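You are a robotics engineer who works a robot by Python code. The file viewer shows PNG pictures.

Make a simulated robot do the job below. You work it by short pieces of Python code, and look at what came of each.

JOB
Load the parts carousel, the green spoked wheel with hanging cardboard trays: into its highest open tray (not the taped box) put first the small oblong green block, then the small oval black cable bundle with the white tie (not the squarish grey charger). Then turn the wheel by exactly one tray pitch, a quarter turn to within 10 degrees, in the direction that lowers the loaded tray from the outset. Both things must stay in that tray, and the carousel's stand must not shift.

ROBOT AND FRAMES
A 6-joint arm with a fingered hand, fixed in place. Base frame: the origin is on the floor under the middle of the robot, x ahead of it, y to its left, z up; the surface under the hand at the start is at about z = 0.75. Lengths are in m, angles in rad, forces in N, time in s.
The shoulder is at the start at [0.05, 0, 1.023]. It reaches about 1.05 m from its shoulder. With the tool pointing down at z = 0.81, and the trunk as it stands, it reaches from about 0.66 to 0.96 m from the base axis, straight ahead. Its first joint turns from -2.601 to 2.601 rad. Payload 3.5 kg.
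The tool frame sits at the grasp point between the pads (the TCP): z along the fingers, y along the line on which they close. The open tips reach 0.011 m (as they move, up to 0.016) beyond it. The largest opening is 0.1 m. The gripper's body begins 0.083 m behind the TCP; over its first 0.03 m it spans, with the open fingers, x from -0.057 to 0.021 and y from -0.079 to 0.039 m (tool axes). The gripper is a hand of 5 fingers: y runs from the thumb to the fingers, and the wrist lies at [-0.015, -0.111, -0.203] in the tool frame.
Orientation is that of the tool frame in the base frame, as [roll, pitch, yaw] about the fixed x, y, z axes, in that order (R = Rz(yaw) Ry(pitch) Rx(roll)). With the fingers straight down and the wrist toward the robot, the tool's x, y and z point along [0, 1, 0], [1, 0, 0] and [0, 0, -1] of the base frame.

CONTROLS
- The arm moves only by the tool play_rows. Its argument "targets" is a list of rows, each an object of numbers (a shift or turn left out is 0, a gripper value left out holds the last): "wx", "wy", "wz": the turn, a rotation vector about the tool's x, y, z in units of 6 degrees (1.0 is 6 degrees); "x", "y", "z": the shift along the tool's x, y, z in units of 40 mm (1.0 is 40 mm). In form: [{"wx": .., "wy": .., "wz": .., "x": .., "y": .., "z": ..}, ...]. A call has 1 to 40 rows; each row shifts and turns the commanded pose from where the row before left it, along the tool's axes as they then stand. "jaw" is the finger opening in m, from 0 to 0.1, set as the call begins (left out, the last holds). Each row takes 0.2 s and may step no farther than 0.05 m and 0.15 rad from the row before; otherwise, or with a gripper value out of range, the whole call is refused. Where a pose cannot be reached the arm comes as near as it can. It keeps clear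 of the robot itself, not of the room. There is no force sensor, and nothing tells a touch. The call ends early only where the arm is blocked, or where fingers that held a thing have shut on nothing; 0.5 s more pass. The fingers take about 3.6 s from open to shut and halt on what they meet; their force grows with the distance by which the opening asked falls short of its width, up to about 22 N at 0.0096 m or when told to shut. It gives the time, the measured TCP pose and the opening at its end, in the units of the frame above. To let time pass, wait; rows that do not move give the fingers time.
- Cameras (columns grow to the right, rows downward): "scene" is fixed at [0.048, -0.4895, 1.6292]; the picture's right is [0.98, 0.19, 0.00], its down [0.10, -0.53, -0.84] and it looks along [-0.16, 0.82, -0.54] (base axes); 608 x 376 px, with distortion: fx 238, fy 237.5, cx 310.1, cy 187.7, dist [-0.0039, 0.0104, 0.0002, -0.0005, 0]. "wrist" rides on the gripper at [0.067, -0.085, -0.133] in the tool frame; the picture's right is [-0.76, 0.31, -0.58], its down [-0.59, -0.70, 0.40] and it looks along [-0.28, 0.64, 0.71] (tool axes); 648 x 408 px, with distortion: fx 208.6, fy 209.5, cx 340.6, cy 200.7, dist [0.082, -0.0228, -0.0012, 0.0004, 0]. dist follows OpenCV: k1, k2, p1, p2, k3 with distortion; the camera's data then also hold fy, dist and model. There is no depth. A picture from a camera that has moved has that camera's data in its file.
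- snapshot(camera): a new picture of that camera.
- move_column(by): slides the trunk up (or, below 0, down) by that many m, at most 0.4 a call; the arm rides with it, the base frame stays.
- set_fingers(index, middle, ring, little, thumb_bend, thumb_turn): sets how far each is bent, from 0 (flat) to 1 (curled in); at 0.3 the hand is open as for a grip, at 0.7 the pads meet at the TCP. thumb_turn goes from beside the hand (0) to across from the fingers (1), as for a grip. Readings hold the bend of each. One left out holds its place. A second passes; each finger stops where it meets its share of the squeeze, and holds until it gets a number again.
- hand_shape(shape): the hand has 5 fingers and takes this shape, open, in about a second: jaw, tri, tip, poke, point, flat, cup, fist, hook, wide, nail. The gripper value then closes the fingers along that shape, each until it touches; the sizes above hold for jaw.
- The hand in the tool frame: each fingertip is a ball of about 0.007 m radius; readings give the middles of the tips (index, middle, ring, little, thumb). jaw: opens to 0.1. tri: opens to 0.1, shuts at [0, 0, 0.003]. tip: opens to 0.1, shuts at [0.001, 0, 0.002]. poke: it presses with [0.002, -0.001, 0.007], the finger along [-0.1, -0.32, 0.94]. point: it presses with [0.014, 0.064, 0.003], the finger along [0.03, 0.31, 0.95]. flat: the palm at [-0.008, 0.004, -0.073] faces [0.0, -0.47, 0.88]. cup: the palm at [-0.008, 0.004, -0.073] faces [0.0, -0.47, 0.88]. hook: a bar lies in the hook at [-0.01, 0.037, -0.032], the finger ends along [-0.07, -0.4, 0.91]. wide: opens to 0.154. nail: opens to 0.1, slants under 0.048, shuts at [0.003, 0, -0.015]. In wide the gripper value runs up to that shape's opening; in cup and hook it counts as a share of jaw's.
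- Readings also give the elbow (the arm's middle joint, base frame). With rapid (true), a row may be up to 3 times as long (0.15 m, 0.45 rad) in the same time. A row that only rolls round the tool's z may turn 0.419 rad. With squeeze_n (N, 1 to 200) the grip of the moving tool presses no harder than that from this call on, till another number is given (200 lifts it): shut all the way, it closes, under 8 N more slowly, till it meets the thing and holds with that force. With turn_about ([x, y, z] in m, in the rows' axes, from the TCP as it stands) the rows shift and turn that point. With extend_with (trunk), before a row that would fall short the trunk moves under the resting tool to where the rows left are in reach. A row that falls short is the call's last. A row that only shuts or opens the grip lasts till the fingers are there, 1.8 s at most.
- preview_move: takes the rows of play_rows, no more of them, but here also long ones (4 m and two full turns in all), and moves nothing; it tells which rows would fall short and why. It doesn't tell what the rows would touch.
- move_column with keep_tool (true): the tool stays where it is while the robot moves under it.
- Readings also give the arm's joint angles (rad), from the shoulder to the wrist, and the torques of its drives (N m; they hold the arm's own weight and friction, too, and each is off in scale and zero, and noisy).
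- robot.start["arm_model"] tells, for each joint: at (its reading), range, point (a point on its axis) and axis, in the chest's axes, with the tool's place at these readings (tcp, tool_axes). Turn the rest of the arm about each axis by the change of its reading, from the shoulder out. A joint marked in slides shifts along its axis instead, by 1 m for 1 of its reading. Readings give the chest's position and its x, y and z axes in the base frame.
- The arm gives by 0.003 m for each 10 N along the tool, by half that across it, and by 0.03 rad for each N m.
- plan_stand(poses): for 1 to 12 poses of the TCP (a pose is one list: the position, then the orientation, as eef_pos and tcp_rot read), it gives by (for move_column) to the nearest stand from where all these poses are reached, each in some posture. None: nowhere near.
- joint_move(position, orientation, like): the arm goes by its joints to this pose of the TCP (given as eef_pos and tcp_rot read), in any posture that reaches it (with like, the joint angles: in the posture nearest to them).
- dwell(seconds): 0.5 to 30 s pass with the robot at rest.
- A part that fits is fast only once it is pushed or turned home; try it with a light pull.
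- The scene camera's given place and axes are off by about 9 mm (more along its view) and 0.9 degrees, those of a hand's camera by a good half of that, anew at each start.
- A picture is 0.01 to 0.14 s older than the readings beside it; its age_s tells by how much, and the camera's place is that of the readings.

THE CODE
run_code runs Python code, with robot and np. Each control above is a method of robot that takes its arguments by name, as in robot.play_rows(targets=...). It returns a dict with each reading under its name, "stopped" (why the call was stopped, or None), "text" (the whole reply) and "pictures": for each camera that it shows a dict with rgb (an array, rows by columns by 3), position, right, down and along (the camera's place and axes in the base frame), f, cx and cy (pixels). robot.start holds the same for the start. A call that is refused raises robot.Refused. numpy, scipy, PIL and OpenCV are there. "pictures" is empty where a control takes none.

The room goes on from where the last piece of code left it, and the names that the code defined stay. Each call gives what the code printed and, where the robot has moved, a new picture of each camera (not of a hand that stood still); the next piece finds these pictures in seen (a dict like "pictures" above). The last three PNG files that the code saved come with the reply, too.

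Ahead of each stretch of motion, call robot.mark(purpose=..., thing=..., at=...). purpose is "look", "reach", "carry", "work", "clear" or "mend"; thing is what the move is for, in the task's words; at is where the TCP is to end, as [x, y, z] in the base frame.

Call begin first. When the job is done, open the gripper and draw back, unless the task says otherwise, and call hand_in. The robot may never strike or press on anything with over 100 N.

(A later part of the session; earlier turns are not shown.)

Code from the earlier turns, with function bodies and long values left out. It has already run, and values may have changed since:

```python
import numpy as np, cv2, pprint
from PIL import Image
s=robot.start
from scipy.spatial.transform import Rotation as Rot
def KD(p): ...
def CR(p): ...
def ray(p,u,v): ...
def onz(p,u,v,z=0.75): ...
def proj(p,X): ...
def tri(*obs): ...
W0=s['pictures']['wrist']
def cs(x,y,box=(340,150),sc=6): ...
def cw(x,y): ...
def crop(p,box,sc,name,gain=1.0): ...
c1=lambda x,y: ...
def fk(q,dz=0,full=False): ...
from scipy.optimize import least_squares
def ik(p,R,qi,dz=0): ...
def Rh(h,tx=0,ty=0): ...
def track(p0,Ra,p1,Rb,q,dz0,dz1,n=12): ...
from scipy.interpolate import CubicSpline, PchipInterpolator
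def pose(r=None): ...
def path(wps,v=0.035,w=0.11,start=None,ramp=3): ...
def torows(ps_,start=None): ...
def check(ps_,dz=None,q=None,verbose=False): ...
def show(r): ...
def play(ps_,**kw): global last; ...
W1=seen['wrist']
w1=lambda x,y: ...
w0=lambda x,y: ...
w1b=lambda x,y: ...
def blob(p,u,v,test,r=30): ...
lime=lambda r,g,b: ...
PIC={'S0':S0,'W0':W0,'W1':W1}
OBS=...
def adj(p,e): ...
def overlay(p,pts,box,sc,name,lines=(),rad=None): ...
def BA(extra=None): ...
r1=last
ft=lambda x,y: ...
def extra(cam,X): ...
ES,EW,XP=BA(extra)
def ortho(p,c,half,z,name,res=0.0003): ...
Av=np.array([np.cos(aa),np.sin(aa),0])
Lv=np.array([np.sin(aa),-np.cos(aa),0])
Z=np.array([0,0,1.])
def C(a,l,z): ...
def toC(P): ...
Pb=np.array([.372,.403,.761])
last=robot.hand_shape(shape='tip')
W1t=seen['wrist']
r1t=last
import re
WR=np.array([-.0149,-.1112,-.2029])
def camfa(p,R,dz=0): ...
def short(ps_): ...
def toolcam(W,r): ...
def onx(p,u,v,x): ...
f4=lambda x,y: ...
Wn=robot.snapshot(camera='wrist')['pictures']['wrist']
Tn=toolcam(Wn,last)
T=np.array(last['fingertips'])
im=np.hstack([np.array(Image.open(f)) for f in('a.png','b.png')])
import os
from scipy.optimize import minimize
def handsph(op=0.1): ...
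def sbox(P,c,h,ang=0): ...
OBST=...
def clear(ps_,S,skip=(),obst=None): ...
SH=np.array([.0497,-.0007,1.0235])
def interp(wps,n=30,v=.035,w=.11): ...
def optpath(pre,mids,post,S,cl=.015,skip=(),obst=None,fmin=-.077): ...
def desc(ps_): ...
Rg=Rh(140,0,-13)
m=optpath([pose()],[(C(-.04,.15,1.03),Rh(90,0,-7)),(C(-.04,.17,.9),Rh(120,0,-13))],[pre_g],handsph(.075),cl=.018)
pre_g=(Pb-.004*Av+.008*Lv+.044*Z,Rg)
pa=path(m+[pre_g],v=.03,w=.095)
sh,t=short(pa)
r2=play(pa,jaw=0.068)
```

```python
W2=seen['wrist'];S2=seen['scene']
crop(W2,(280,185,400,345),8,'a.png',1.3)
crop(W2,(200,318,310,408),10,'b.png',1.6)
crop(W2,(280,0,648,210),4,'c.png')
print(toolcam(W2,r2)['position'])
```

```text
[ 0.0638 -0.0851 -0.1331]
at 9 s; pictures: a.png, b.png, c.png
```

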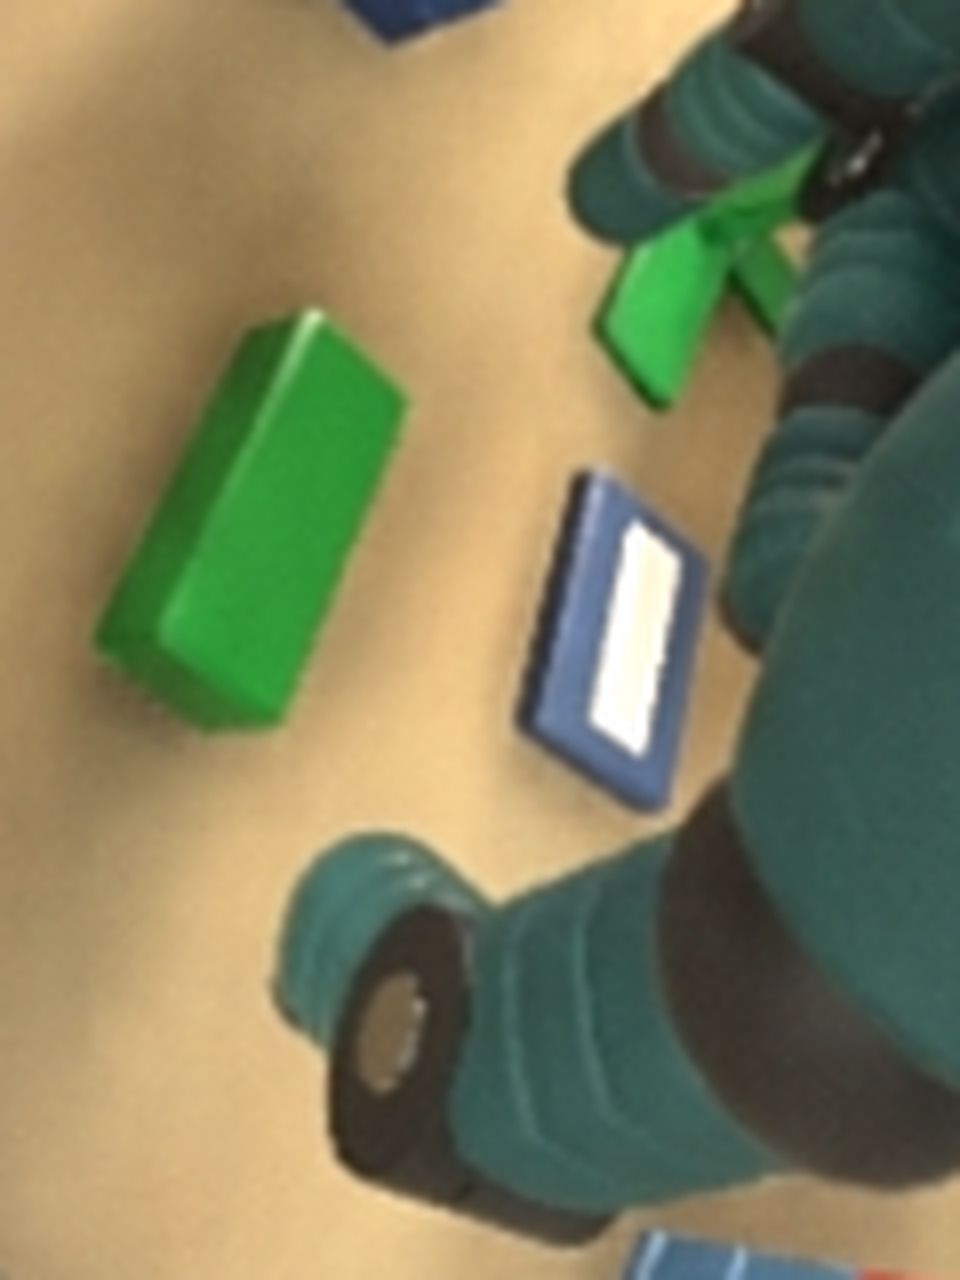

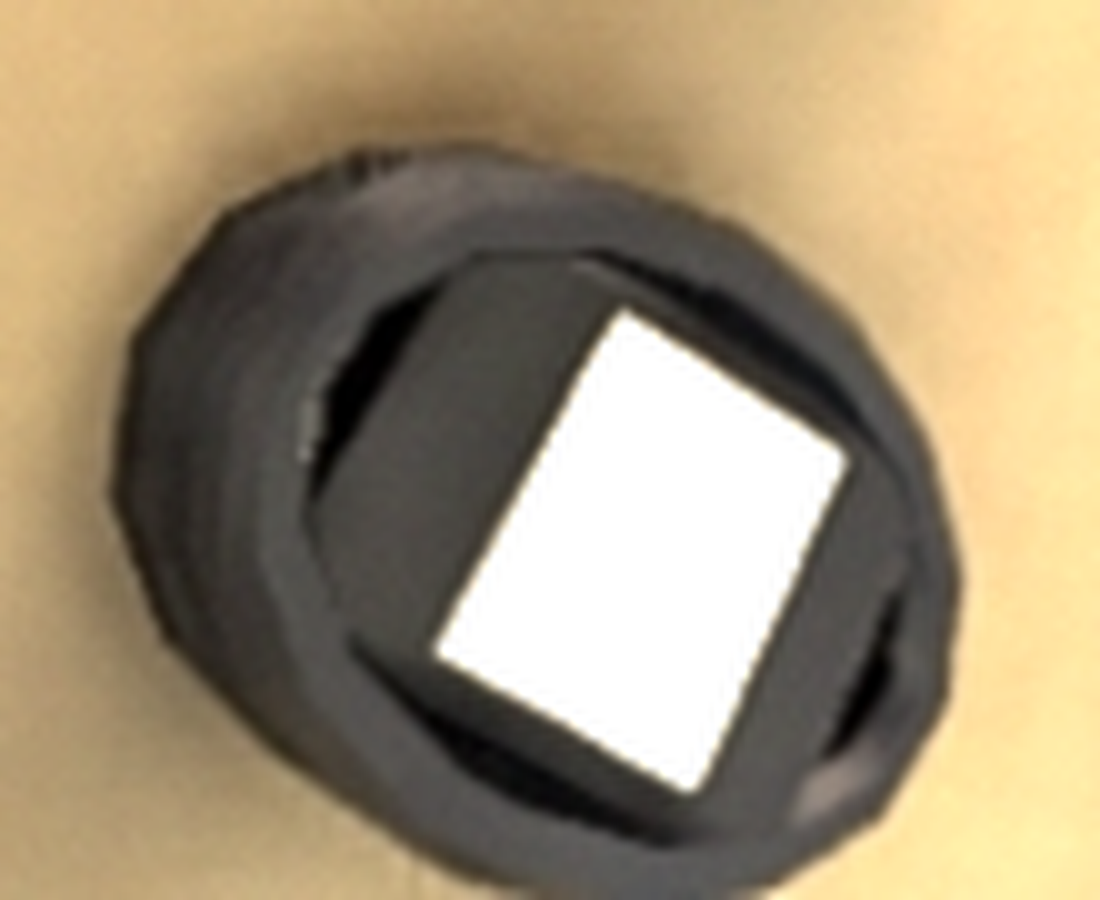

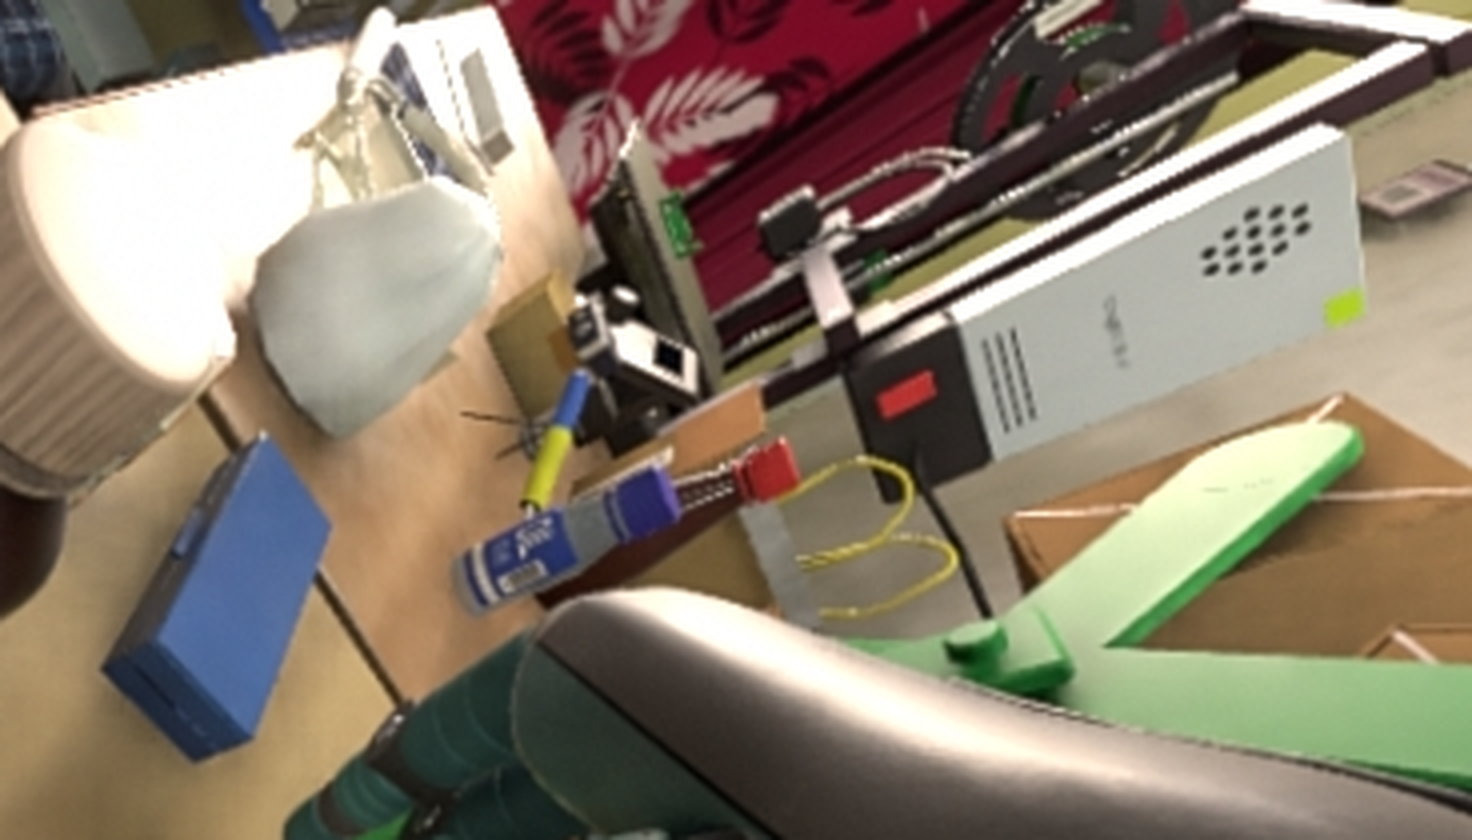

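```python
a2=lambda x,y: cs(x,y,(280,185),8); b2=lambda x,y: cs(x,y,(200,318),10); c2=lambda x,y: cs(x,y,(280,0),4)
MC=np.mean([CR(toolcam(W,r)) for W,r in((W0,s),(W1,r1),(W1t,r1t),(W2,r2))],0);U_,_,V_=np.linalg.svd(MC);MC=U_@V_
MP=np.array([.0671,-.0846,-.1333])
def fused(W,*rs):
    q=dict(W);P=[W['position']];Cs=[CR(W)]
    for r in rs:
        p,R=pose(r) if isinstance(r,dict) else r
        P.append(p+R@MP);Cs.append(MC@R.T)
    q['position']=np.mean(P,0);U_,_,V_=np.linalg.svd(np.mean(Cs,0));q['right'],q['down'],q['along']=U_@V_;return q
PIC['W1']=fused(W1,r1,r1t);PIC['W2']=fused(W2,r2,pre_g)
OBS.pop('block',None)
OBS['rimNR'].pop('S0',None)
new={'bk0':(w1b(208,315),a2(312,308)),'bk1':(w1b(307,226),a2(412,403)),'bk2':(w1b(463,410),a2(283,724)),'bk3':(w1b(358,525),a2(160,632)),
'tie0':(w1b(568,815),b2(623,308)),'tie1':(w1b(675,695),b2(850,458)),'tie2':(w1b(725,775),b2(694,795)),'tie3':(w1b(620,900),b2(435,655)),
'sd0':(w1(293,998),a2(633,517)),'sd1':(w1(322,972),a2(683,560)),'sd2':(w1(385,1035),a2(640,758)),'sd3':(w1(357,1066),a2(588,718)),
'ft0':(w1(200,975),a2(598,322)),'ft1':(w1(255,938),a2(668,402)),
'bb0':((122.5,278.5),c2(265,433)),'bb1':((152,257.5),c2(331,523)),'bb2':((200.5,305),c2(250,738)),'bb3':((175,330.5),c2(160,645))}
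for k,(a,b) in new.items():OBS[k]={'W1':a,'W2':b}
OBS['axle']['W2']=c2(970,637);OBS['rimNL']['W2']=c2(1342,394);OBS['botNL']['W2']=c2(1006,516)
def BA(extra=None,quiet=False):
    ks=list(OBS);X0=np.array([tri(*[(PIC[c],*uv) for c,uv in OBS[k].items()])[0] for k in ks]);ws=[c for c in PIC if c[0]=='W'];n=12+6*len(ws)
    def cams(x):
        return {c:adj(p,x[:6] if c[0]=='S' else x[6:12]+x[12+6*ws.index(c):18+6*ws.index(c)]) for c,p in PIC.items()}
    def f(x):
        cam=cams(x);X=x[n:].reshape(-1,3)
        r=[x[:3]/[.005,.005,.009],x[3:6]/.01,x[6:9]/[.003,.003,.005],x[9:12]/.006,(x[12:n].reshape(-1,6)/[.0008,.0008,.0008,.002,.002,.002]).ravel()]
        for c in PIC:
            ii=[i for i,k in enumerate(ks) if c in OBS[k]]
            if ii:r.append(((proj(cam[c],X[ii])-np.array([OBS[ks[i]][c] for i in ii]))/.4).ravel())
        if extra:r.append(extra(cam,dict(zip(ks,X))))
        return np.concatenate(r)
    r=least_squares(f,np.r_[np.zeros(n),X0.ravel()],loss='soft_l1',f_scale=2,x_scale=.01)
    x=r.x;sd=np.sqrt(np.diag(np.linalg.inv(r.jac.T@r.jac)));cam=cams(x)
    print('scene',x[:6],'wrist',x[6:12],'sd',sd[6:12],'tool',MC.T@x[6:9],'cost',r.cost);print(x[12:n].reshape(-1,6))
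    X=dict(zip(ks,x[n:].reshape(-1,3)))
    for i,k in enumerate(ks):
        if not quiet:print(k,X[k],sd[n+3*i:n+3+3*i],{c:round(float(np.linalg.norm(proj(cam[c],X[k])[0]-uv)),1) for c,uv in OBS[k].items()})
    return x[:6],x[6:12],X,cam
ES,EW,XP,CAM=BA()
for k,uv in(('bk3',a2(93,643)),('bk2',a2(207,733)),('bk0',a2(245,328))):
    zs=np.linspace(.73,.78,501);e=np.linalg.norm(proj(CAM['W2'],np.c_[np.tile(XP[k][:2],(501,1)),zs])-uv,axis=1);print(k,'bottom z',zs[e.argmin()],e.min())
p,R=pre_g;overlay(CAM['W2'],p+np.array(r2['fingertips'])@R.T,(280,185,400,345),8,'a.png',rad=.007)
```

```text
scene [-0.0009  0.0003 -0.0118  0.      0.0107 -0.0138] wrist [-0.0018 -0.0018  0.0031  0.004   0.0038  0.0014] sd [0.0024 0.0017 0.0029 0.0036 0.0028 0.0039] tool [0.0015 0.0027 0.0026] cost 33.35837592942518
[[ 0.0002 -0.0001  0.0002  0.0011 -0.0001 -0.0008]
 [-0.0005 -0.0002  0.     -0.0002 -0.0009 -0.001 ]
 [ 0.0002  0.0002 -0.0001 -0.0005  0.0014  0.0022]]
rimNL [0.2786 0.5939 1.0006] [0.0012 0.0015 0.0037] {'W1': 0.3, 'W0': 0.6, 'S0': 0.4, 'W2': 0.1}
rimNR [0.3224 0.546  1.0006] [0.0012 0.0013 0.0038] {'W1': 0.1, 'W0': 0.1}
rimFR [0.4607 0.6725 1.0014] [0.0016 0.0015 0.0039] {'W1': 0.5, 'W0': 0.8, 'S0': 0.6}
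rimFL [0.4159 0.7185 1.0035] [0.0015 0.0014 0.0039] {'W1': 0.6, 'W0': 0.3, 'S0': 0.6}
botNL [0.2786 0.593  0.9407] [0.0012 0.0015 0.0037] {'W1': 0.3, 'W0': 0.4, 'W2': 0.1}
boxNT [0.3722 0.4902 1.0216] [0.0017 0.0016 0.0045] {'W1': 0.1, 'S0': 0.2}
boxNL [0.4044 0.4543 0.9789] [0.0017 0.0012 0.0044] {'W1': 0.0, 'S0': 0.1}
boxFT [0.5125 0.6175 1.0228] [0.0019 0.0015 0.0042] {'W0': 0.1, 'S0': 0.2}
boxFL [0.5457 0.5808 0.9785] [0.0017 0.0014 0.004 ] {'W0': 0.2, 'S0': 0.3, 'W1': 0.2}
t1nt [0.3999 0.5162 1.024 ] [0.0012 0.0012 0.0038] {'W1': 0.1, 'W0': 0.3, 'S0': 0.4}
t1ft [0.4174 0.5322 1.0238] [0.0013 0.0012 0.0038] {'W1': 0.2, 'W0': 0.4, 'S0': 0.2}
t1nl [0.432  0.4789 0.9802] [0.0013 0.0011 0.0039] {'W1': 0.0, 'W0': 0.0, 'S0': 0.0}
t1fl [0.45  0.496 0.981] [0.0014 0.0012 0.0039] {'W1': 0.1, 'W0': 0.2, 'S0': 0.6}
t2nl [0.4997 0.5404 0.9808] [0.0015 0.0012 0.004 ] {'W1': 0.1, 'W0': 0.0, 'S0': 0.1}
t2fl [0.5172 0.5566 0.9798] [0.0016 0.0013 0.004 ] {'W1': 0.1, 'W0': 0.2, 'S0': 0.2}
spokeT [0.2876 0.5754 0.9841] [0.0012 0.0014 0.0038] {'W1': 0.6, 'W0': 0.9, 'S0': 1.0}
spokeR [0.3778 0.4703 0.9978] [0.0016 0.0013 0.0045] {'W1': 0.1, 'S0': 0.4}
spokeB [0.3838 0.4682 0.8627] [0.0016 0.0014 0.0051] {'W1': 0.1, 'S0': 0.3}
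spokeL [0.2893 0.5762 0.851 ] [0.0013 0.0025 0.006 ] {'W1': 0.0, 'S0': 0.1}
axle [0.3252 0.5143 0.9236] [0.0011 0.0013 0.0036] {'W1': 0.5, 'W0': 0.2, 'W2': 0.2}
footR [0.3588 0.4849 0.7577] [0.0015 0.0017 0.0059] {'W1': 0.1, 'S0': 0.2}
footL [0.2998 0.5499 0.758 ] [0.0014 0.0022 0.0063] {'W1': 0.1, 'S0': 0.2}
btrayNRtop [0.3914 0.4709 0.9038] [0.0016 0.0014 0.0049] {'W1': 0.0, 'S0': 0.1}
btrayNRbot [0.4122 0.4468 0.8512] [0.0017 0.0013 0.005 ] {'W1': 0.1, 'S0': 0.2}
sd [0.3976 0.4683 0.7607] [0.0017 0.0016 0.0057] {'W1': 0.0, 'S0': 0.1}
tie [0.4391 0.3406 0.7756] [0.0019 0.0014 0.0051] {'W1': 0.1, 'S0': 0.1}
penblue [0.5209 0.4688 0.8997] [0.0023 0.0014 0.0048] {'W1': 0.1, 'S0': 0.2}
n1 [0.6096 0.7996 1.1778] [0.0023 0.0017 0.0038] {'W0': 0.1, 'W1': 0.1, 'S0': 0.1}
n2 [0.6292 0.784  1.264 ] [0.0025 0.0017 0.0038] {'W0': 0.4, 'W1': 0.3, 'S0': 0.1}
bk0 [0.3498 0.4085 0.7674] [0.0012 0.0014 0.0038] {'W1': 0.5, 'W2': 0.3}
bk1 [0.3622 0.4214 0.7692] [0.0011 0.0014 0.0038] {'W1': 0.2, 'W2': 0.1}
bk2 [0.3953 0.3944 0.769 ] [0.0011 0.0014 0.0038] {'W1': 0.2, 'W2': 0.1}
bk3 [0.383  0.379  0.7696] [0.0012 0.0014 0.0038] {'W1': 0.2, 'W2': 0.1}
tie0 [0.4259 0.3396 0.777 ] [0.0013 0.0014 0.0038] {'W1': 0.2, 'W2': 0.1}
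tie1 [0.4402 0.3539 0.7772] [0.0012 0.0014 0.0038] {'W1': 0.0, 'W2': 0.0}
tie2 [0.4517 0.3426 0.7767] [0.0013 0.0014 0.0038] {'W1': 0.1, 'W2': 0.0}
tie3 [0.4373 0.3282 0.777 ] [0.0013 0.0014 0.0039] {'W1': 0.2, 'W2': 0.1}
sd0 [0.3813 0.4736 0.7608] [0.001  0.0015 0.0038] {'W1': 0.1, 'W2': 0.1}
sd1 [0.3886 0.4819 0.7624] [0.001  0.0015 0.0038] {'W1': 0.4, 'W2': 0.2}
sd2 [0.4134 0.4648 0.7613] [0.001  0.0015 0.0038] {'W1': 0.1, 'W2': 0.0}
sd3 [0.4063 0.4552 0.7612] [0.001  0.0015 0.0038] {'W1': 0.0, 'W2': 0.0}
ft0 [0.3517 0.4784 0.7572] [0.0011 0.0015 0.0038] {'W1': 0.3, 'W2': 0.2}
ft1 [0.3651 0.4906 0.7589] [0.001  0.0015 0.0038] {'W1': 0.0, 'W2': 0.0}
bb0 [0.2004 0.4744 0.7795] [0.0014 0.0017 0.0037] {'W1': 0.1, 'W2': 0.1}
bb1 [0.2201 0.5087 0.7775] [0.0014 0.0017 0.0038] {'W1': 0.2, 'W2': 0.2}
bb2 [0.3078 0.445  0.7755] [0.0012 0.0015 0.0037] {'W1': 0.2, 'W2': 0.2}
bb3 [0.2877 0.4102 0.7792] [0.0014 0.0015 0.0037] {'W1': 0.9, 'W2': 0.7}
bk3 bottom z 0.7579 0.3714630244344118
bk2 bottom z 0.7558 0.37302685730865004
bk0 bottom z 0.7546 0.2493589204542853
at 9 s; pictures: a.png
```

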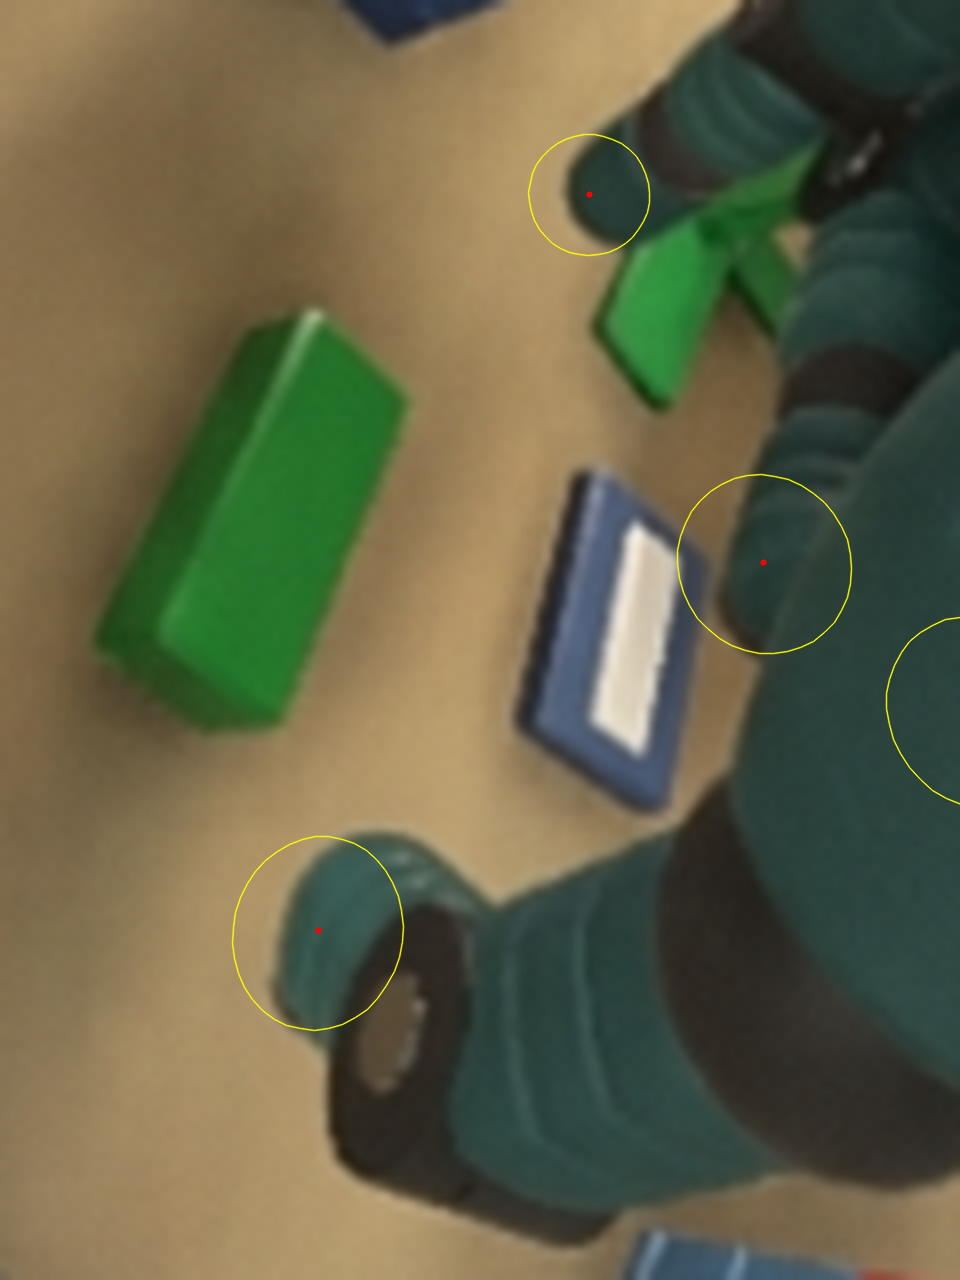

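```python
FT1=np.array(r1['fingertips']);FT1t=np.array(r1t['fingertips']);FT2=np.array(r2['fingertips'])
TIPOBS=[(FT1[0],ft(394,212),3.),(FT1[1],ft(450,268),3.),(FT1[2],ft(525,307),3.),(FT1[4],ft(184,893),5.),(FT1t[1],f4(370,500),4.),(FT2[0],a2(618,190),3.),(FT2[1],a2(780,590),4.),(FT2[4],a2(365,925),5.)]
TN=dict(W2);TN['position']=MP;TN['right'],TN['down'],TN['along']=MC
def extra(cam,X):
    c=cam['W2'];p0=PIC['W2'];C0=CR(p0);e=np.r_[C0@(c['position']-p0['position']),Rot.from_matrix((CR(c)@C0.T).T).as_rotvec()]
    t=adj(TN,e)
    return np.r_[np.concatenate([(proj(t,P)[0]-uv)/sd for P,uv,sd in TIPOBS]),(np.mean([X['bk%d'%i][2] for i in range(4)])-.013-.75)/.004]
ES,EW,XP,CAM=BA(extra,True)
Bc=np.mean([XP['bk%d'%i] for i in range(4)],0);Uc=np.mean([XP['tie%d'%i] for i in range(4)],0);print(Bc,Uc,[XP[k] for k in('rimNL','rimNR','rimFL','rimFR','axle')])
Rg=Rh(139.7,0,-13)
Pg=np.array([Bc[0],Bc[1],Bc[2]-.0018])-.0008*Av;print(Pg)
assert .761<Pg[2]<.767
robot.mark(purpose='reach',thing='small oblong green block',at=Pg.tolist())
cmd=pre_g
pa=path([(Pg+[0,0,.016]+.001*Lv,Rg),(Pg,Rg)],v=.013,start=cmd,ramp=2);check(pa)
def play(ps_,**kw):
    global last,cmd
    last=robot.play_rows(targets=torows(ps_,cmd),**kw);show(last);cmd=ps_[-1]
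    p,R=pose();print('err',p-ps_[-1][0],Rot.from_matrix(R.T@ps_[-1][1]).as_rotvec());return last
r3=play(pa)
W3=robot.snapshot(camera='wrist')['pictures']['wrist']
crop(W3,(280,185,400,345),7,'a.png',1.3)
```

```text
scene [-0.0013  0.0009 -0.0115 -0.0017  0.0102 -0.0137] wrist [-0.0041 -0.0011  0.0051  0.0032  0.0036  0.0009] sd [0.0012 0.0014 0.002  0.0032 0.0028 0.0036] tool [0.0024 0.0028 0.0056] cost 36.86558402870709
[[ 0.0002 -0.      0.0001  0.001  -0.     -0.0008]
 [-0.0003 -0.0002  0.0001 -0.0001 -0.0005 -0.0012]
 [-0.0001  0.0001 -0.0001 -0.0005  0.001   0.0024]]
[0.3724 0.4008 0.7651] [0.4388 0.341  0.7733] [array([0.2782, 0.5944, 0.9971]), array([0.322 , 0.5464, 0.9972]), array([0.4157, 0.7191, 1.0001]), array([0.4605, 0.673 , 0.998 ]), array([0.3249, 0.5146, 0.9201])]
[0.3718 0.4003 0.7633]
rows 5 min margin 0.0128 q end [-0.6674  1.452   0.      0.0165  0.6849 -1.4216 -1.9418]
{'stopped': None, 'time_s': 10.5, 'eef_pos': [0.3724, 0.3985, 0.7634], 'tcp_rot': [3.139, 0.227, -2.271], 'opening': 0.0614, 'shape': 'tip', 'bend': [0.43, 0.91, 0.93, 0.96, 0.42, 1.0], 'fingertips': [[-0.0001, 0.041, 0.0026], [-0.0085, -0.0116, -0.0325], [-0.0248, -0.0172, -0.0414], [-0.0326, -0.0156, -0.0492], [0.0004, -0.0424, 0.003]], 'joint angles': [-0.66, 1.452, 0.0, 0.016, 0.688, -1.429, -1.951], 'joint torques': [-0.3, 14.68, -1.26, -4.39, 0.62, -0.08, 0.28], 'chest position': [-0.0012, 0.0021, 1.0229]}
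err [ 0.0006 -0.0018  0.0001] [0.0033 0.0001 0.0031]
at 11 s; pictures: scene, wrist, a.png
```

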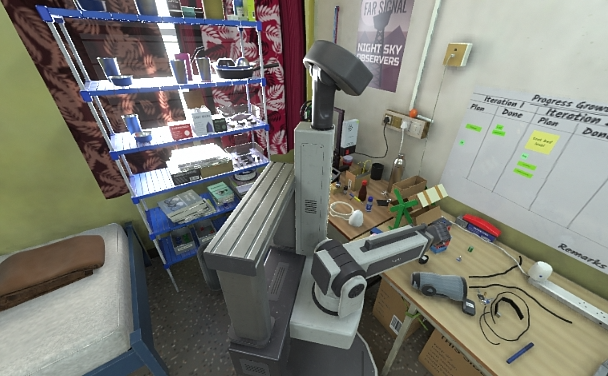

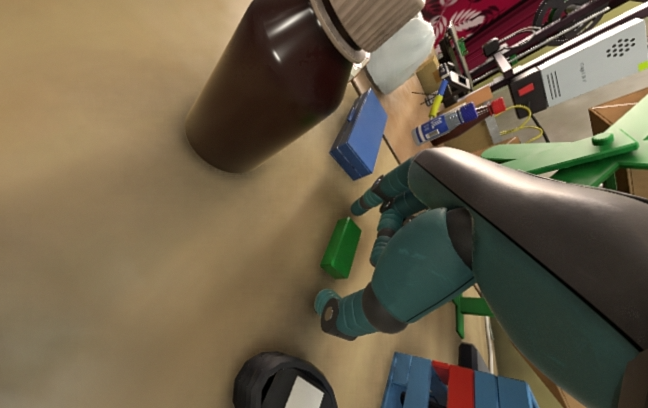

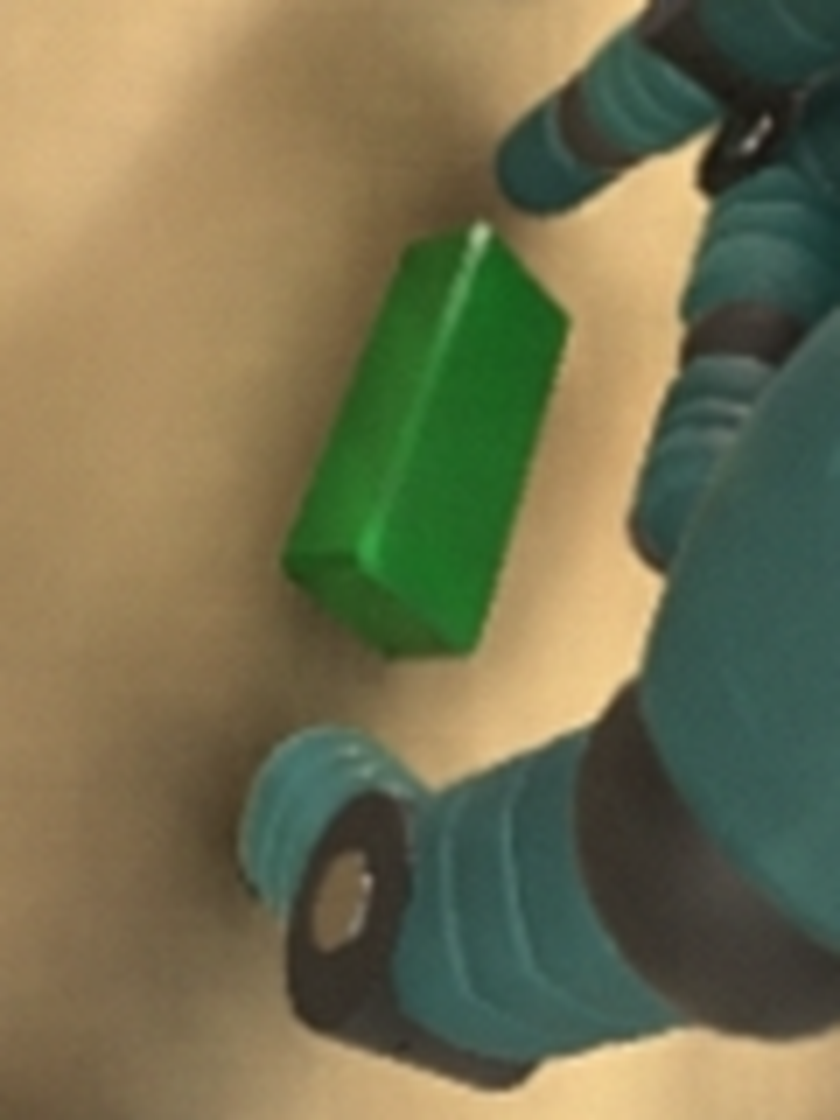

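```python
r4=play([cmd],jaw=0.0,squeeze_n=8)
W4=robot.snapshot(camera='wrist')['pictures']['wrist']
crop(W4,(280,185,400,345),7,'a.png',1.3)
```

```text
{'stopped': None, 'time_s': 15.1, 'eef_pos': [0.3723, 0.3984, 0.7638], 'tcp_rot': [3.139, 0.227, -2.271], 'opening': 0.0351, 'shape': 'tip', 'bend': [0.56, 0.95, 0.97, 1.0, 0.52, 1.0], 'fingertips': [[0.0006, 0.0211, 0.0045], [-0.0078, -0.0145, -0.0389], [-0.0232, -0.0179, -0.0457], [-0.0321, -0.0166, -0.055], [0.0002, -0.0327, 0.0022]], 'joint angles': [-0.661, 1.452, 0.0, 0.016, 0.688, -1.429, -1.95], 'joint torques': [-1.0, 15.07, -1.1, -4.08, 0.54, -0.02, 0.3], 'chest position': [-0.0012, 0.0021, 1.0229]}
err [ 0.0005 -0.0019  0.0005] [0.0033 0.0001 0.0031]
at 15 s; pictures: scene, wrist, a.png
```

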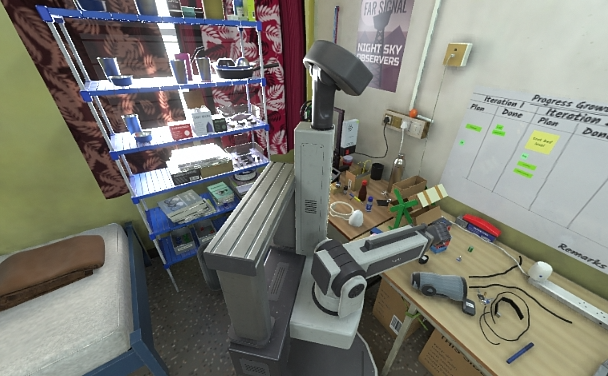

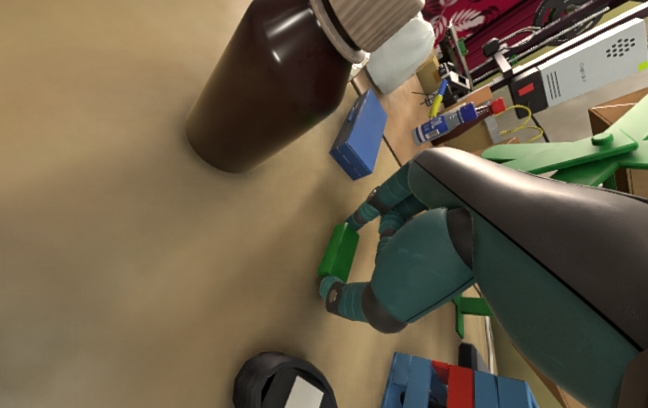

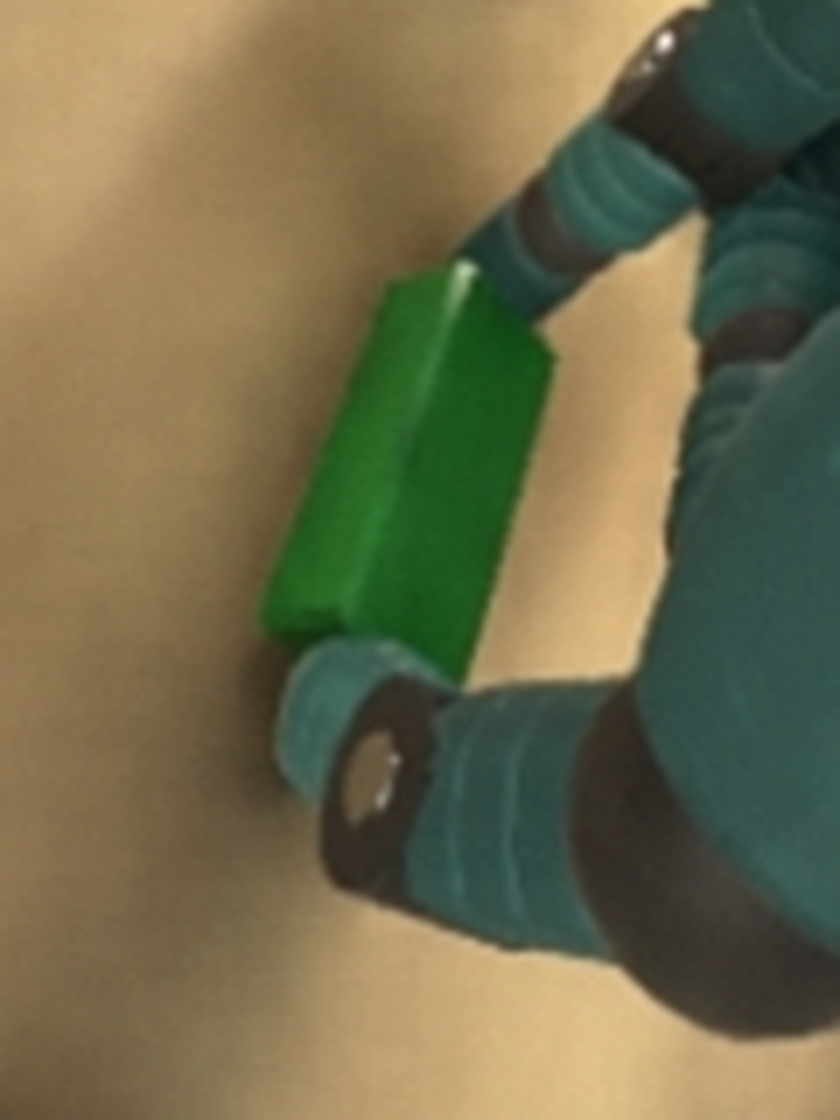

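```python
print(toC([XP[k] for k in('rimNL','rimNR','rimFL','rimFR','botNL','axle','boxNT','boxNL','boxFT','boxFL','btrayNRtop','btrayNRbot','spokeT','spokeR','spokeB','spokeL')]))
LT=toC([XP[k] for k in('rimNL','rimNR','rimFL','rimFR')]).mean(0);print(LT)
OB2=dict(OBST);OB2.pop('top');OB2['box']=((.1,.053,.975),(.095,.033,.033),-42)
OB2['sp1']=((0,0,.92),(.003,.011,.1),-42);OB2['sp2']=((0,0,.92),(.003,.011,.1),48)
OB2.update(wl=((.1,LT[1]-.0315,.967),(.094,.001,.031),0),wr=((.1,LT[1]+.0315,.967),(.094,.001,.031),0),wn=((.007,LT[1],.967),(.001,.032,.031),0),wf=((.192,LT[1],.967),(.001,.032,.031),0))
Rl=Rot.from_euler('Y',13,degrees=True).as_matrix()
blk=np.array([np.r_[np.array([0,-.006,.004])+Rl@np.array([x,y,0]),.0075] for x in(-.004,.004) for y in(-.017,0,.017)])
Sb=np.vstack([handsph(.046),handsph(.062),blk])
res=[]
for h in(30,42.5,55):
  for tx in(-10,0,10):
    for ty in(0,-6,-13,-18,-24):
        best=(9,)
        for dl in np.arange(-.008,.009,.002):
            zs=np.arange(1.02,.94,-.002);R=Rh(h,tx,ty)
            c=np.min(list(clear([(C(.13,LT[1]+dl,z),R) for z in zs],Sb,obst=OB2).values()),0)
            i=np.argmax(c<.005) if (c<.005).any() else len(zs)
            best=min(best,(round(zs[i-1],3),abs(round(dl,3)),round(dl,3)))
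        res.append((best,h,tx,ty))
for x in sorted(res)[:25]:print(x)
```

```text
[[ 0.0059 -0.0901  0.9971]
 [ 0.0057 -0.0251  0.9972]
 [ 0.1915 -0.0891  1.0001]
 [ 0.1934 -0.0249  0.998 ]
 [ 0.0052 -0.0893  0.9372]
 [-0.0136  0.0003  0.9201]
 [ 0.0048  0.0497  1.0184]
 [ 0.0042  0.0981  0.9756]
 [ 0.1944  0.0506  1.0194]
 [ 0.1941  0.1002  0.9751]
 [ 0.0059  0.0771  0.9004]
 [ 0.0049  0.109   0.8477]
 [-0.0001 -0.0703  0.9807]
 [-0.0046  0.0682  0.9945]
 [-0.0015  0.074   0.8592]
 [ 0.0017 -0.0697  0.8473]]
[ 0.0991 -0.0573  0.9981]
((np.float64(0.968), np.float64(0.002), np.float64(-0.002)), 42.5, -10, -13)
((np.float64(0.968), np.float64(0.002), np.float64(0.002)), 42.5, -10, -18)
((np.float64(0.968), np.float64(0.006), np.float64(0.006)), 42.5, 0, -24)
((np.float64(0.968), np.float64(0.008), np.float64(0.008)), 42.5, -10, -24)
((np.float64(0.97), np.float64(0.002), np.float64(0.002)), 42.5, 0, -18)
((np.float64(0.97), np.float64(0.006), np.float64(-0.006)), 42.5, -10, -6)
((np.float64(0.972), np.float64(0.0), np.float64(0.0)), 30, 0, -18)
((np.float64(0.972), np.float64(0.0), np.float64(0.0)), 42.5, 0, -13)
((np.float64(0.972), np.float64(0.006), np.float64(0.006)), 30, 0, -24)
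((np.float64(0.974), np.float64(0.0), np.float64(0.0)), 55, -10, -13)
((np.float64(0.974), np.float64(0.002), np.float64(-0.002)), 30, -10, -6)
((np.float64(0.974), np.float64(0.002), np.float64(-0.002)), 30, 0, -13)
((np.float64(0.974), np.float64(0.004), np.float64(0.004)), 30, -10, -13)
((np.float64(0.974), np.float64(0.004), np.float64(0.004)), 55, -10, -18)
((np.float64(0.974), np.float64(0.006), np.float64(-0.006)), 42.5, 0, -6)
((np.float64(0.974), np.float64(0.006), np.float64(0.006)), 55, 0, -13)
((np.float64(0.974), np.float64(0.008), np.float64(-0.008)), 42.5, -10, 0)
((np.float64(0.976), np.float64(0.0), np.float64(0.0)), 55, 0, -6)
((np.float64(0.976), np.float64(0.006), np.float64(0.006)), 30, -10, -18)
((np.float64(0.976), np.float64(0.006), np.float64(0.006)), 55, -10, -24)
((np.float64(0.978), np.float64(0.0), np.float64(0.0)), 55, -10, -6)
((np.float64(0.978), np.float64(0.004), np.float64(-0.004)), 30, -10, 0)
((np.float64(0.978), np.float64(0.004), np.float64(-0.004)), 30, 0, -6)
((np.float64(0.978), np.float64(0.008), np.float64(-0.008)), 42.5, 0, 0)
((np.float64(0.98), np.float64(0.0), np.float64(0.0)), 55, 0, 0)
at 15 s; pictures: none, as the robot has not moved
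```

```python
Rp=Rh(42.5,0,-13)
Pp=C(.135,LT[1],.972)
above=(C(.135,LT[1],1.025),Rp)
Sc=np.vstack([handsph(.046),blk])
lift=(cmd[0]+.04*Z+.008*Lv-.002*Av,Rg)
OB3=dict(OB2);[OB3.pop(k) for k in('wl','wr','wn','wf')];OB3['top']=((.1,LT[1],.966),(.094,.0325,.032),0)
m=optpath([cmd,lift],[(C(-.025,.163,.9),Rh(119,-4,-11)),(C(-.025,.13,1.035),Rh(88,-4,-7)),(C(.07,0,1.07),Rh(58,0,-10))],[above],Sc,cl=.022,obst=OB2)
pa=path([lift]+m+[above],v=.032,w=.1,start=cmd,ramp=4);desc(pa);check(pa)
def short(ps_):
    t=robot.preview_move(targets=torows(ps_,cmd))['text']
    m=re.match(r'would fall short: row ([\d, ]+)',t)
    return ([int(x) for x in m.group(1).split(',')] if m else []),t
sh,t=short(pa);print(t)
cl={k:round(v.min(),3) for k,v in clear(pa,Sc,obst=OB2).items()};print(cl)
assert not sh and min(cl.values())>.012
robot.mark(purpose='carry',thing='small oblong green block',at=Pp.tolist())
r5=play(pa)
```

```text
L 22.7560802977289 {'box': np.float64(0.022), 'btray': np.float64(0.02), 'sp1': np.float64(0.044), 'sp2': np.float64(0.018), 'post': np.float64(0.065), 'pens': np.float64(0.043), 'bottle': np.float64(0.037), 'drill': np.float64(0.038), 'wl': np.float64(0.028), 'wr': np.float64(0.025), 'wn': np.float64(0.079), 'wf': np.float64(0.03)} cam -0.07709051416390904 rad 0.4918070725580356
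[-0.057   0.1175  0.7701] 139.7 [  0. -13.   0.]
[-0.0581  0.1204  0.7837] 139.7 [  0. -13.   0.]
[-0.0582  0.1244  0.8042] 139.7 [ -0. -13.   0.]
[-0.0541  0.1309  0.8309] 137.9 [ -0.2 -12.9  -0. ]
[-0.0458  0.1409  0.859 ] 132.9 [ -0.6 -12.5   0. ]
[-0.0374  0.1503  0.8816] 127.3 [ -1.  -12.2  -0. ]
[-0.0296  0.1585  0.9016] 121.8 [ -1.3 -11.8  -0. ]
[-0.0226  0.1655  0.921 ] 116.1 [ -1.5 -11.4   0. ]
[-0.0171  0.1708  0.9421] 110.5 [ -1.7 -11.2  -0. ]
[-0.0081  0.1691  0.9639] 104.9 [ -1.7 -11.    0. ]
[0.0016 0.1612 0.982 ] 99.3 [ -1.7 -11.    0. ]
[0.0113 0.1488 0.9989] 93.7 [ -1.5 -11.    0. ]
[0.0226 0.1327 1.0155] 88.1 [ -1.4 -11.1   0. ]
[0.0352 0.1137 1.0307] 82.5 [ -1.2 -11.3  -0. ]
[0.0486 0.0929 1.0433] 76.9 [ -0.9 -11.5  -0. ]
[0.0625 0.0709 1.0519] 71.3 [ -0.7 -11.7   0. ]
[0.0764 0.0486 1.0551] 65.7 [ -0.5 -11.8  -0. ]
[0.0904 0.0253 1.0533] 60.1 [ -0.4 -12.    0. ]
[0.1044 0.0003 1.0481] 54.5 [ -0.2 -12.3  -0. ]
[ 0.117  -0.023   1.0406] 49.5 [ -0.1 -12.6  -0. ]
[ 0.1261 -0.0403  1.0334] 45.9 [ -0.1 -12.8  -0. ]
[ 0.1321 -0.0517  1.0279] 43.6 [ -0.  -12.9   0. ]
[ 0.135  -0.0573  1.025 ] 42.5 [ -0. -13.  -0.]
rows 23 min margin 0.012 q end [-1.1887  1.8721  0.      0.2037 -0.4469 -1.3561  0.3506]
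every row is in reach
fingertips at the last pose, as now bent (base frame): [[0.412, 0.67, 1.022], [0.384, 0.647, 1.066], [0.391, 0.635, 1.076], [0.396, 0.631, 1.087], [0.372, 0.634, 1.023]]
{'box': np.float64(0.022), 'btray': np.float64(0.021), 'sp1': np.float64(0.044), 'sp2': np.float64(0.018), 'post': np.float64(0.066), 'pens': np.float64(0.043), 'bottle': np.float64(0.037), 'drill': np.float64(0.044), 'wl': np.float64(0.028), 'wr': np.float64(0.025), 'wn': np.float64(0.079), 'wf': np.float64(0.03)}
{'stopped': None, 'time_s': 20.7, 'eef_pos': [0.3968, 0.6572, 1.0268], 'tcp_rot': [-3.141, 0.226, 2.311], 'opening': 0.0348, 'shape': 'tip', 'bend': [0.57, 1.0, 1.0, 1.0, 0.52, 1.0], 'fingertips': [[0.0006, 0.0211, 0.0045], [-0.0081, -0.0151, -0.0488], [-0.0221, -0.0196, -0.0548], [-0.0317, -0.017, -0.063], [-0.0016, -0.0342, 0.0027]], 'joint angles': [-1.185, 1.878, 0.0, 0.201, -0.442, -1.358, 0.347], 'joint torques': [0.17, 19.81, -1.02, 5.14, -0.6, 0.53, 0.23], 'chest position': [-0.0014, 0.0028, 1.0229]}
err [ 0.0012 -0.0002  0.0018] [-0.0009 -0.0009 -0.0015]
at 21 s; pictures: scene, wrist
```

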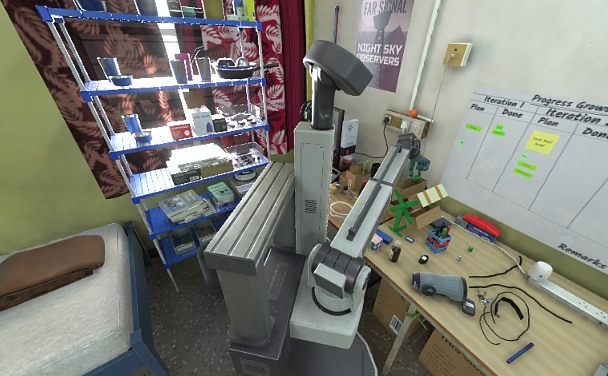

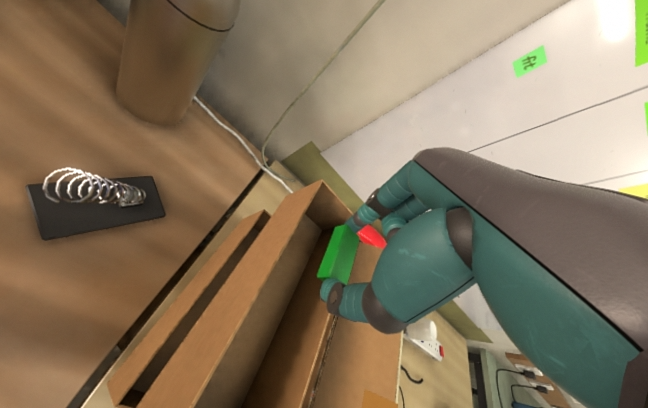

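```python
W5=seen['wrist'];A5=adj(fused(W5,r5,cmd),EW)
rim=[XP[k] for k in('rimNL','rimNR','rimFR','rimFL','rimNL')]
overlay(A5,[C(.135,LT[1],.998),cmd[0]],(160,160,420,408),4,'a.png',lines=[rim,[C(.006,LT[1],.998),C(.192,LT[1],.998)]])
print(toC(W5['position']-Rp@MP))
```

```text
[[ 0.1358 -0.0563  1.0276]]
at 21 s; pictures: a.png
```

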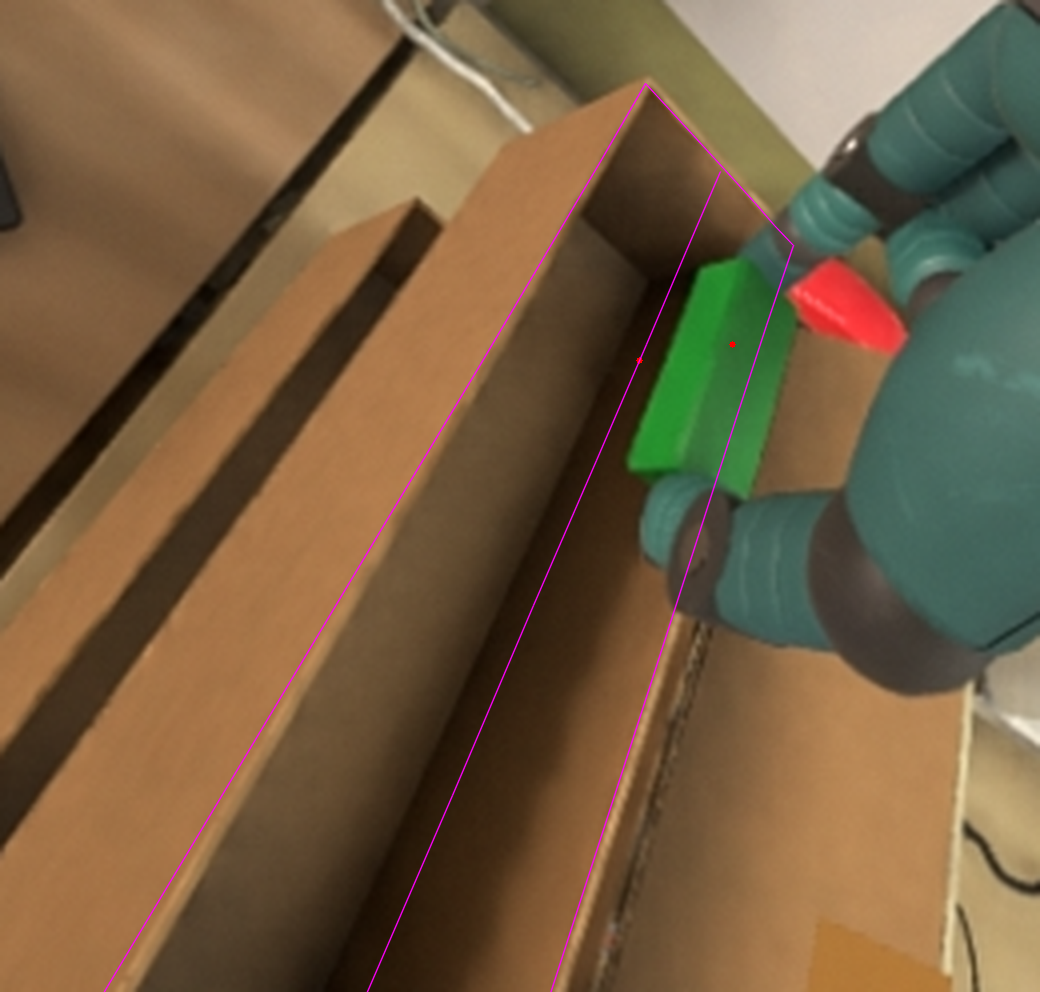

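```python
Pp=C(.135,LT[1]+.0005,.967)
robot.mark(purpose='carry',thing='small oblong green block',at=Pp.tolist())
r6=play(path([(Pp,Rp)],v=.018,start=cmd,ramp=2))
W6=robot.snapshot(camera='wrist')['pictures']['wrist']
overlay(adj(fused(W6,r6,cmd),EW),[cmd[0]],(200,110,460,408),3,'a.png',lines=[rim])
if r6['stopped'] is None:
    robot.mark(purpose='clear',thing='small oblong green block',at=Pp.tolist())
    r7=play([cmd],jaw=0.054)
```

```text
{'stopped': None, 'time_s': 22.1, 'eef_pos': [0.3953, 0.6559, 0.9687], 'tcp_rot': [-3.141, 0.226, 2.311], 'opening': 0.0348, 'shape': 'tip', 'bend': [0.57, 1.0, 1.0, 1.0, 0.52, 1.0], 'fingertips': [[0.0006, 0.0211, 0.0045], [-0.0081, -0.0151, -0.0488], [-0.0221, -0.0196, -0.0548], [-0.0317, -0.017, -0.063], [-0.0016, -0.0342, 0.0027]], 'joint angles': [-1.183, 1.794, 0.0, 0.185, -0.452, -1.281, 0.384], 'joint torques': [-0.3, 19.37, -1.63, 3.96, -0.57, 0.47, 0.28], 'chest position': [-0.0014, 0.0028, 1.0229]}
err [-0.0006 -0.0012  0.0017] [-0.0009 -0.0009 -0.0015]
{'stopped': None, 'time_s': 24.5, 'eef_pos': [0.3953, 0.6558, 0.9688], 'tcp_rot': [-3.141, 0.226, 2.311], 'opening': 0.0578, 'shape': 'tip', 'bend': [0.47, 0.91, 0.93, 0.96, 0.48, 1.0], 'fingertips': [[-0.0006, 0.0341, 0.0041], [-0.0075, -0.0121, -0.0318], [-0.0231, -0.0158, -0.0411], [-0.0331, -0.0166, -0.0494], [-0.0007, -0.0353, 0.0033]], 'joint angles': [-1.183, 1.794, 0.0, 0.185, -0.45, -1.283, 0.384], 'joint torques': [-0.47, 19.99, -1.11, 3.59, -0.67, 0.55, 0.26], 'chest position': [-0.0014, 0.0028, 1.0229]}
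err [-0.0006 -0.0013  0.0018] [-0.0009 -0.0009 -0.0015]
at 25 s; pictures: scene, wrist, a.png
```

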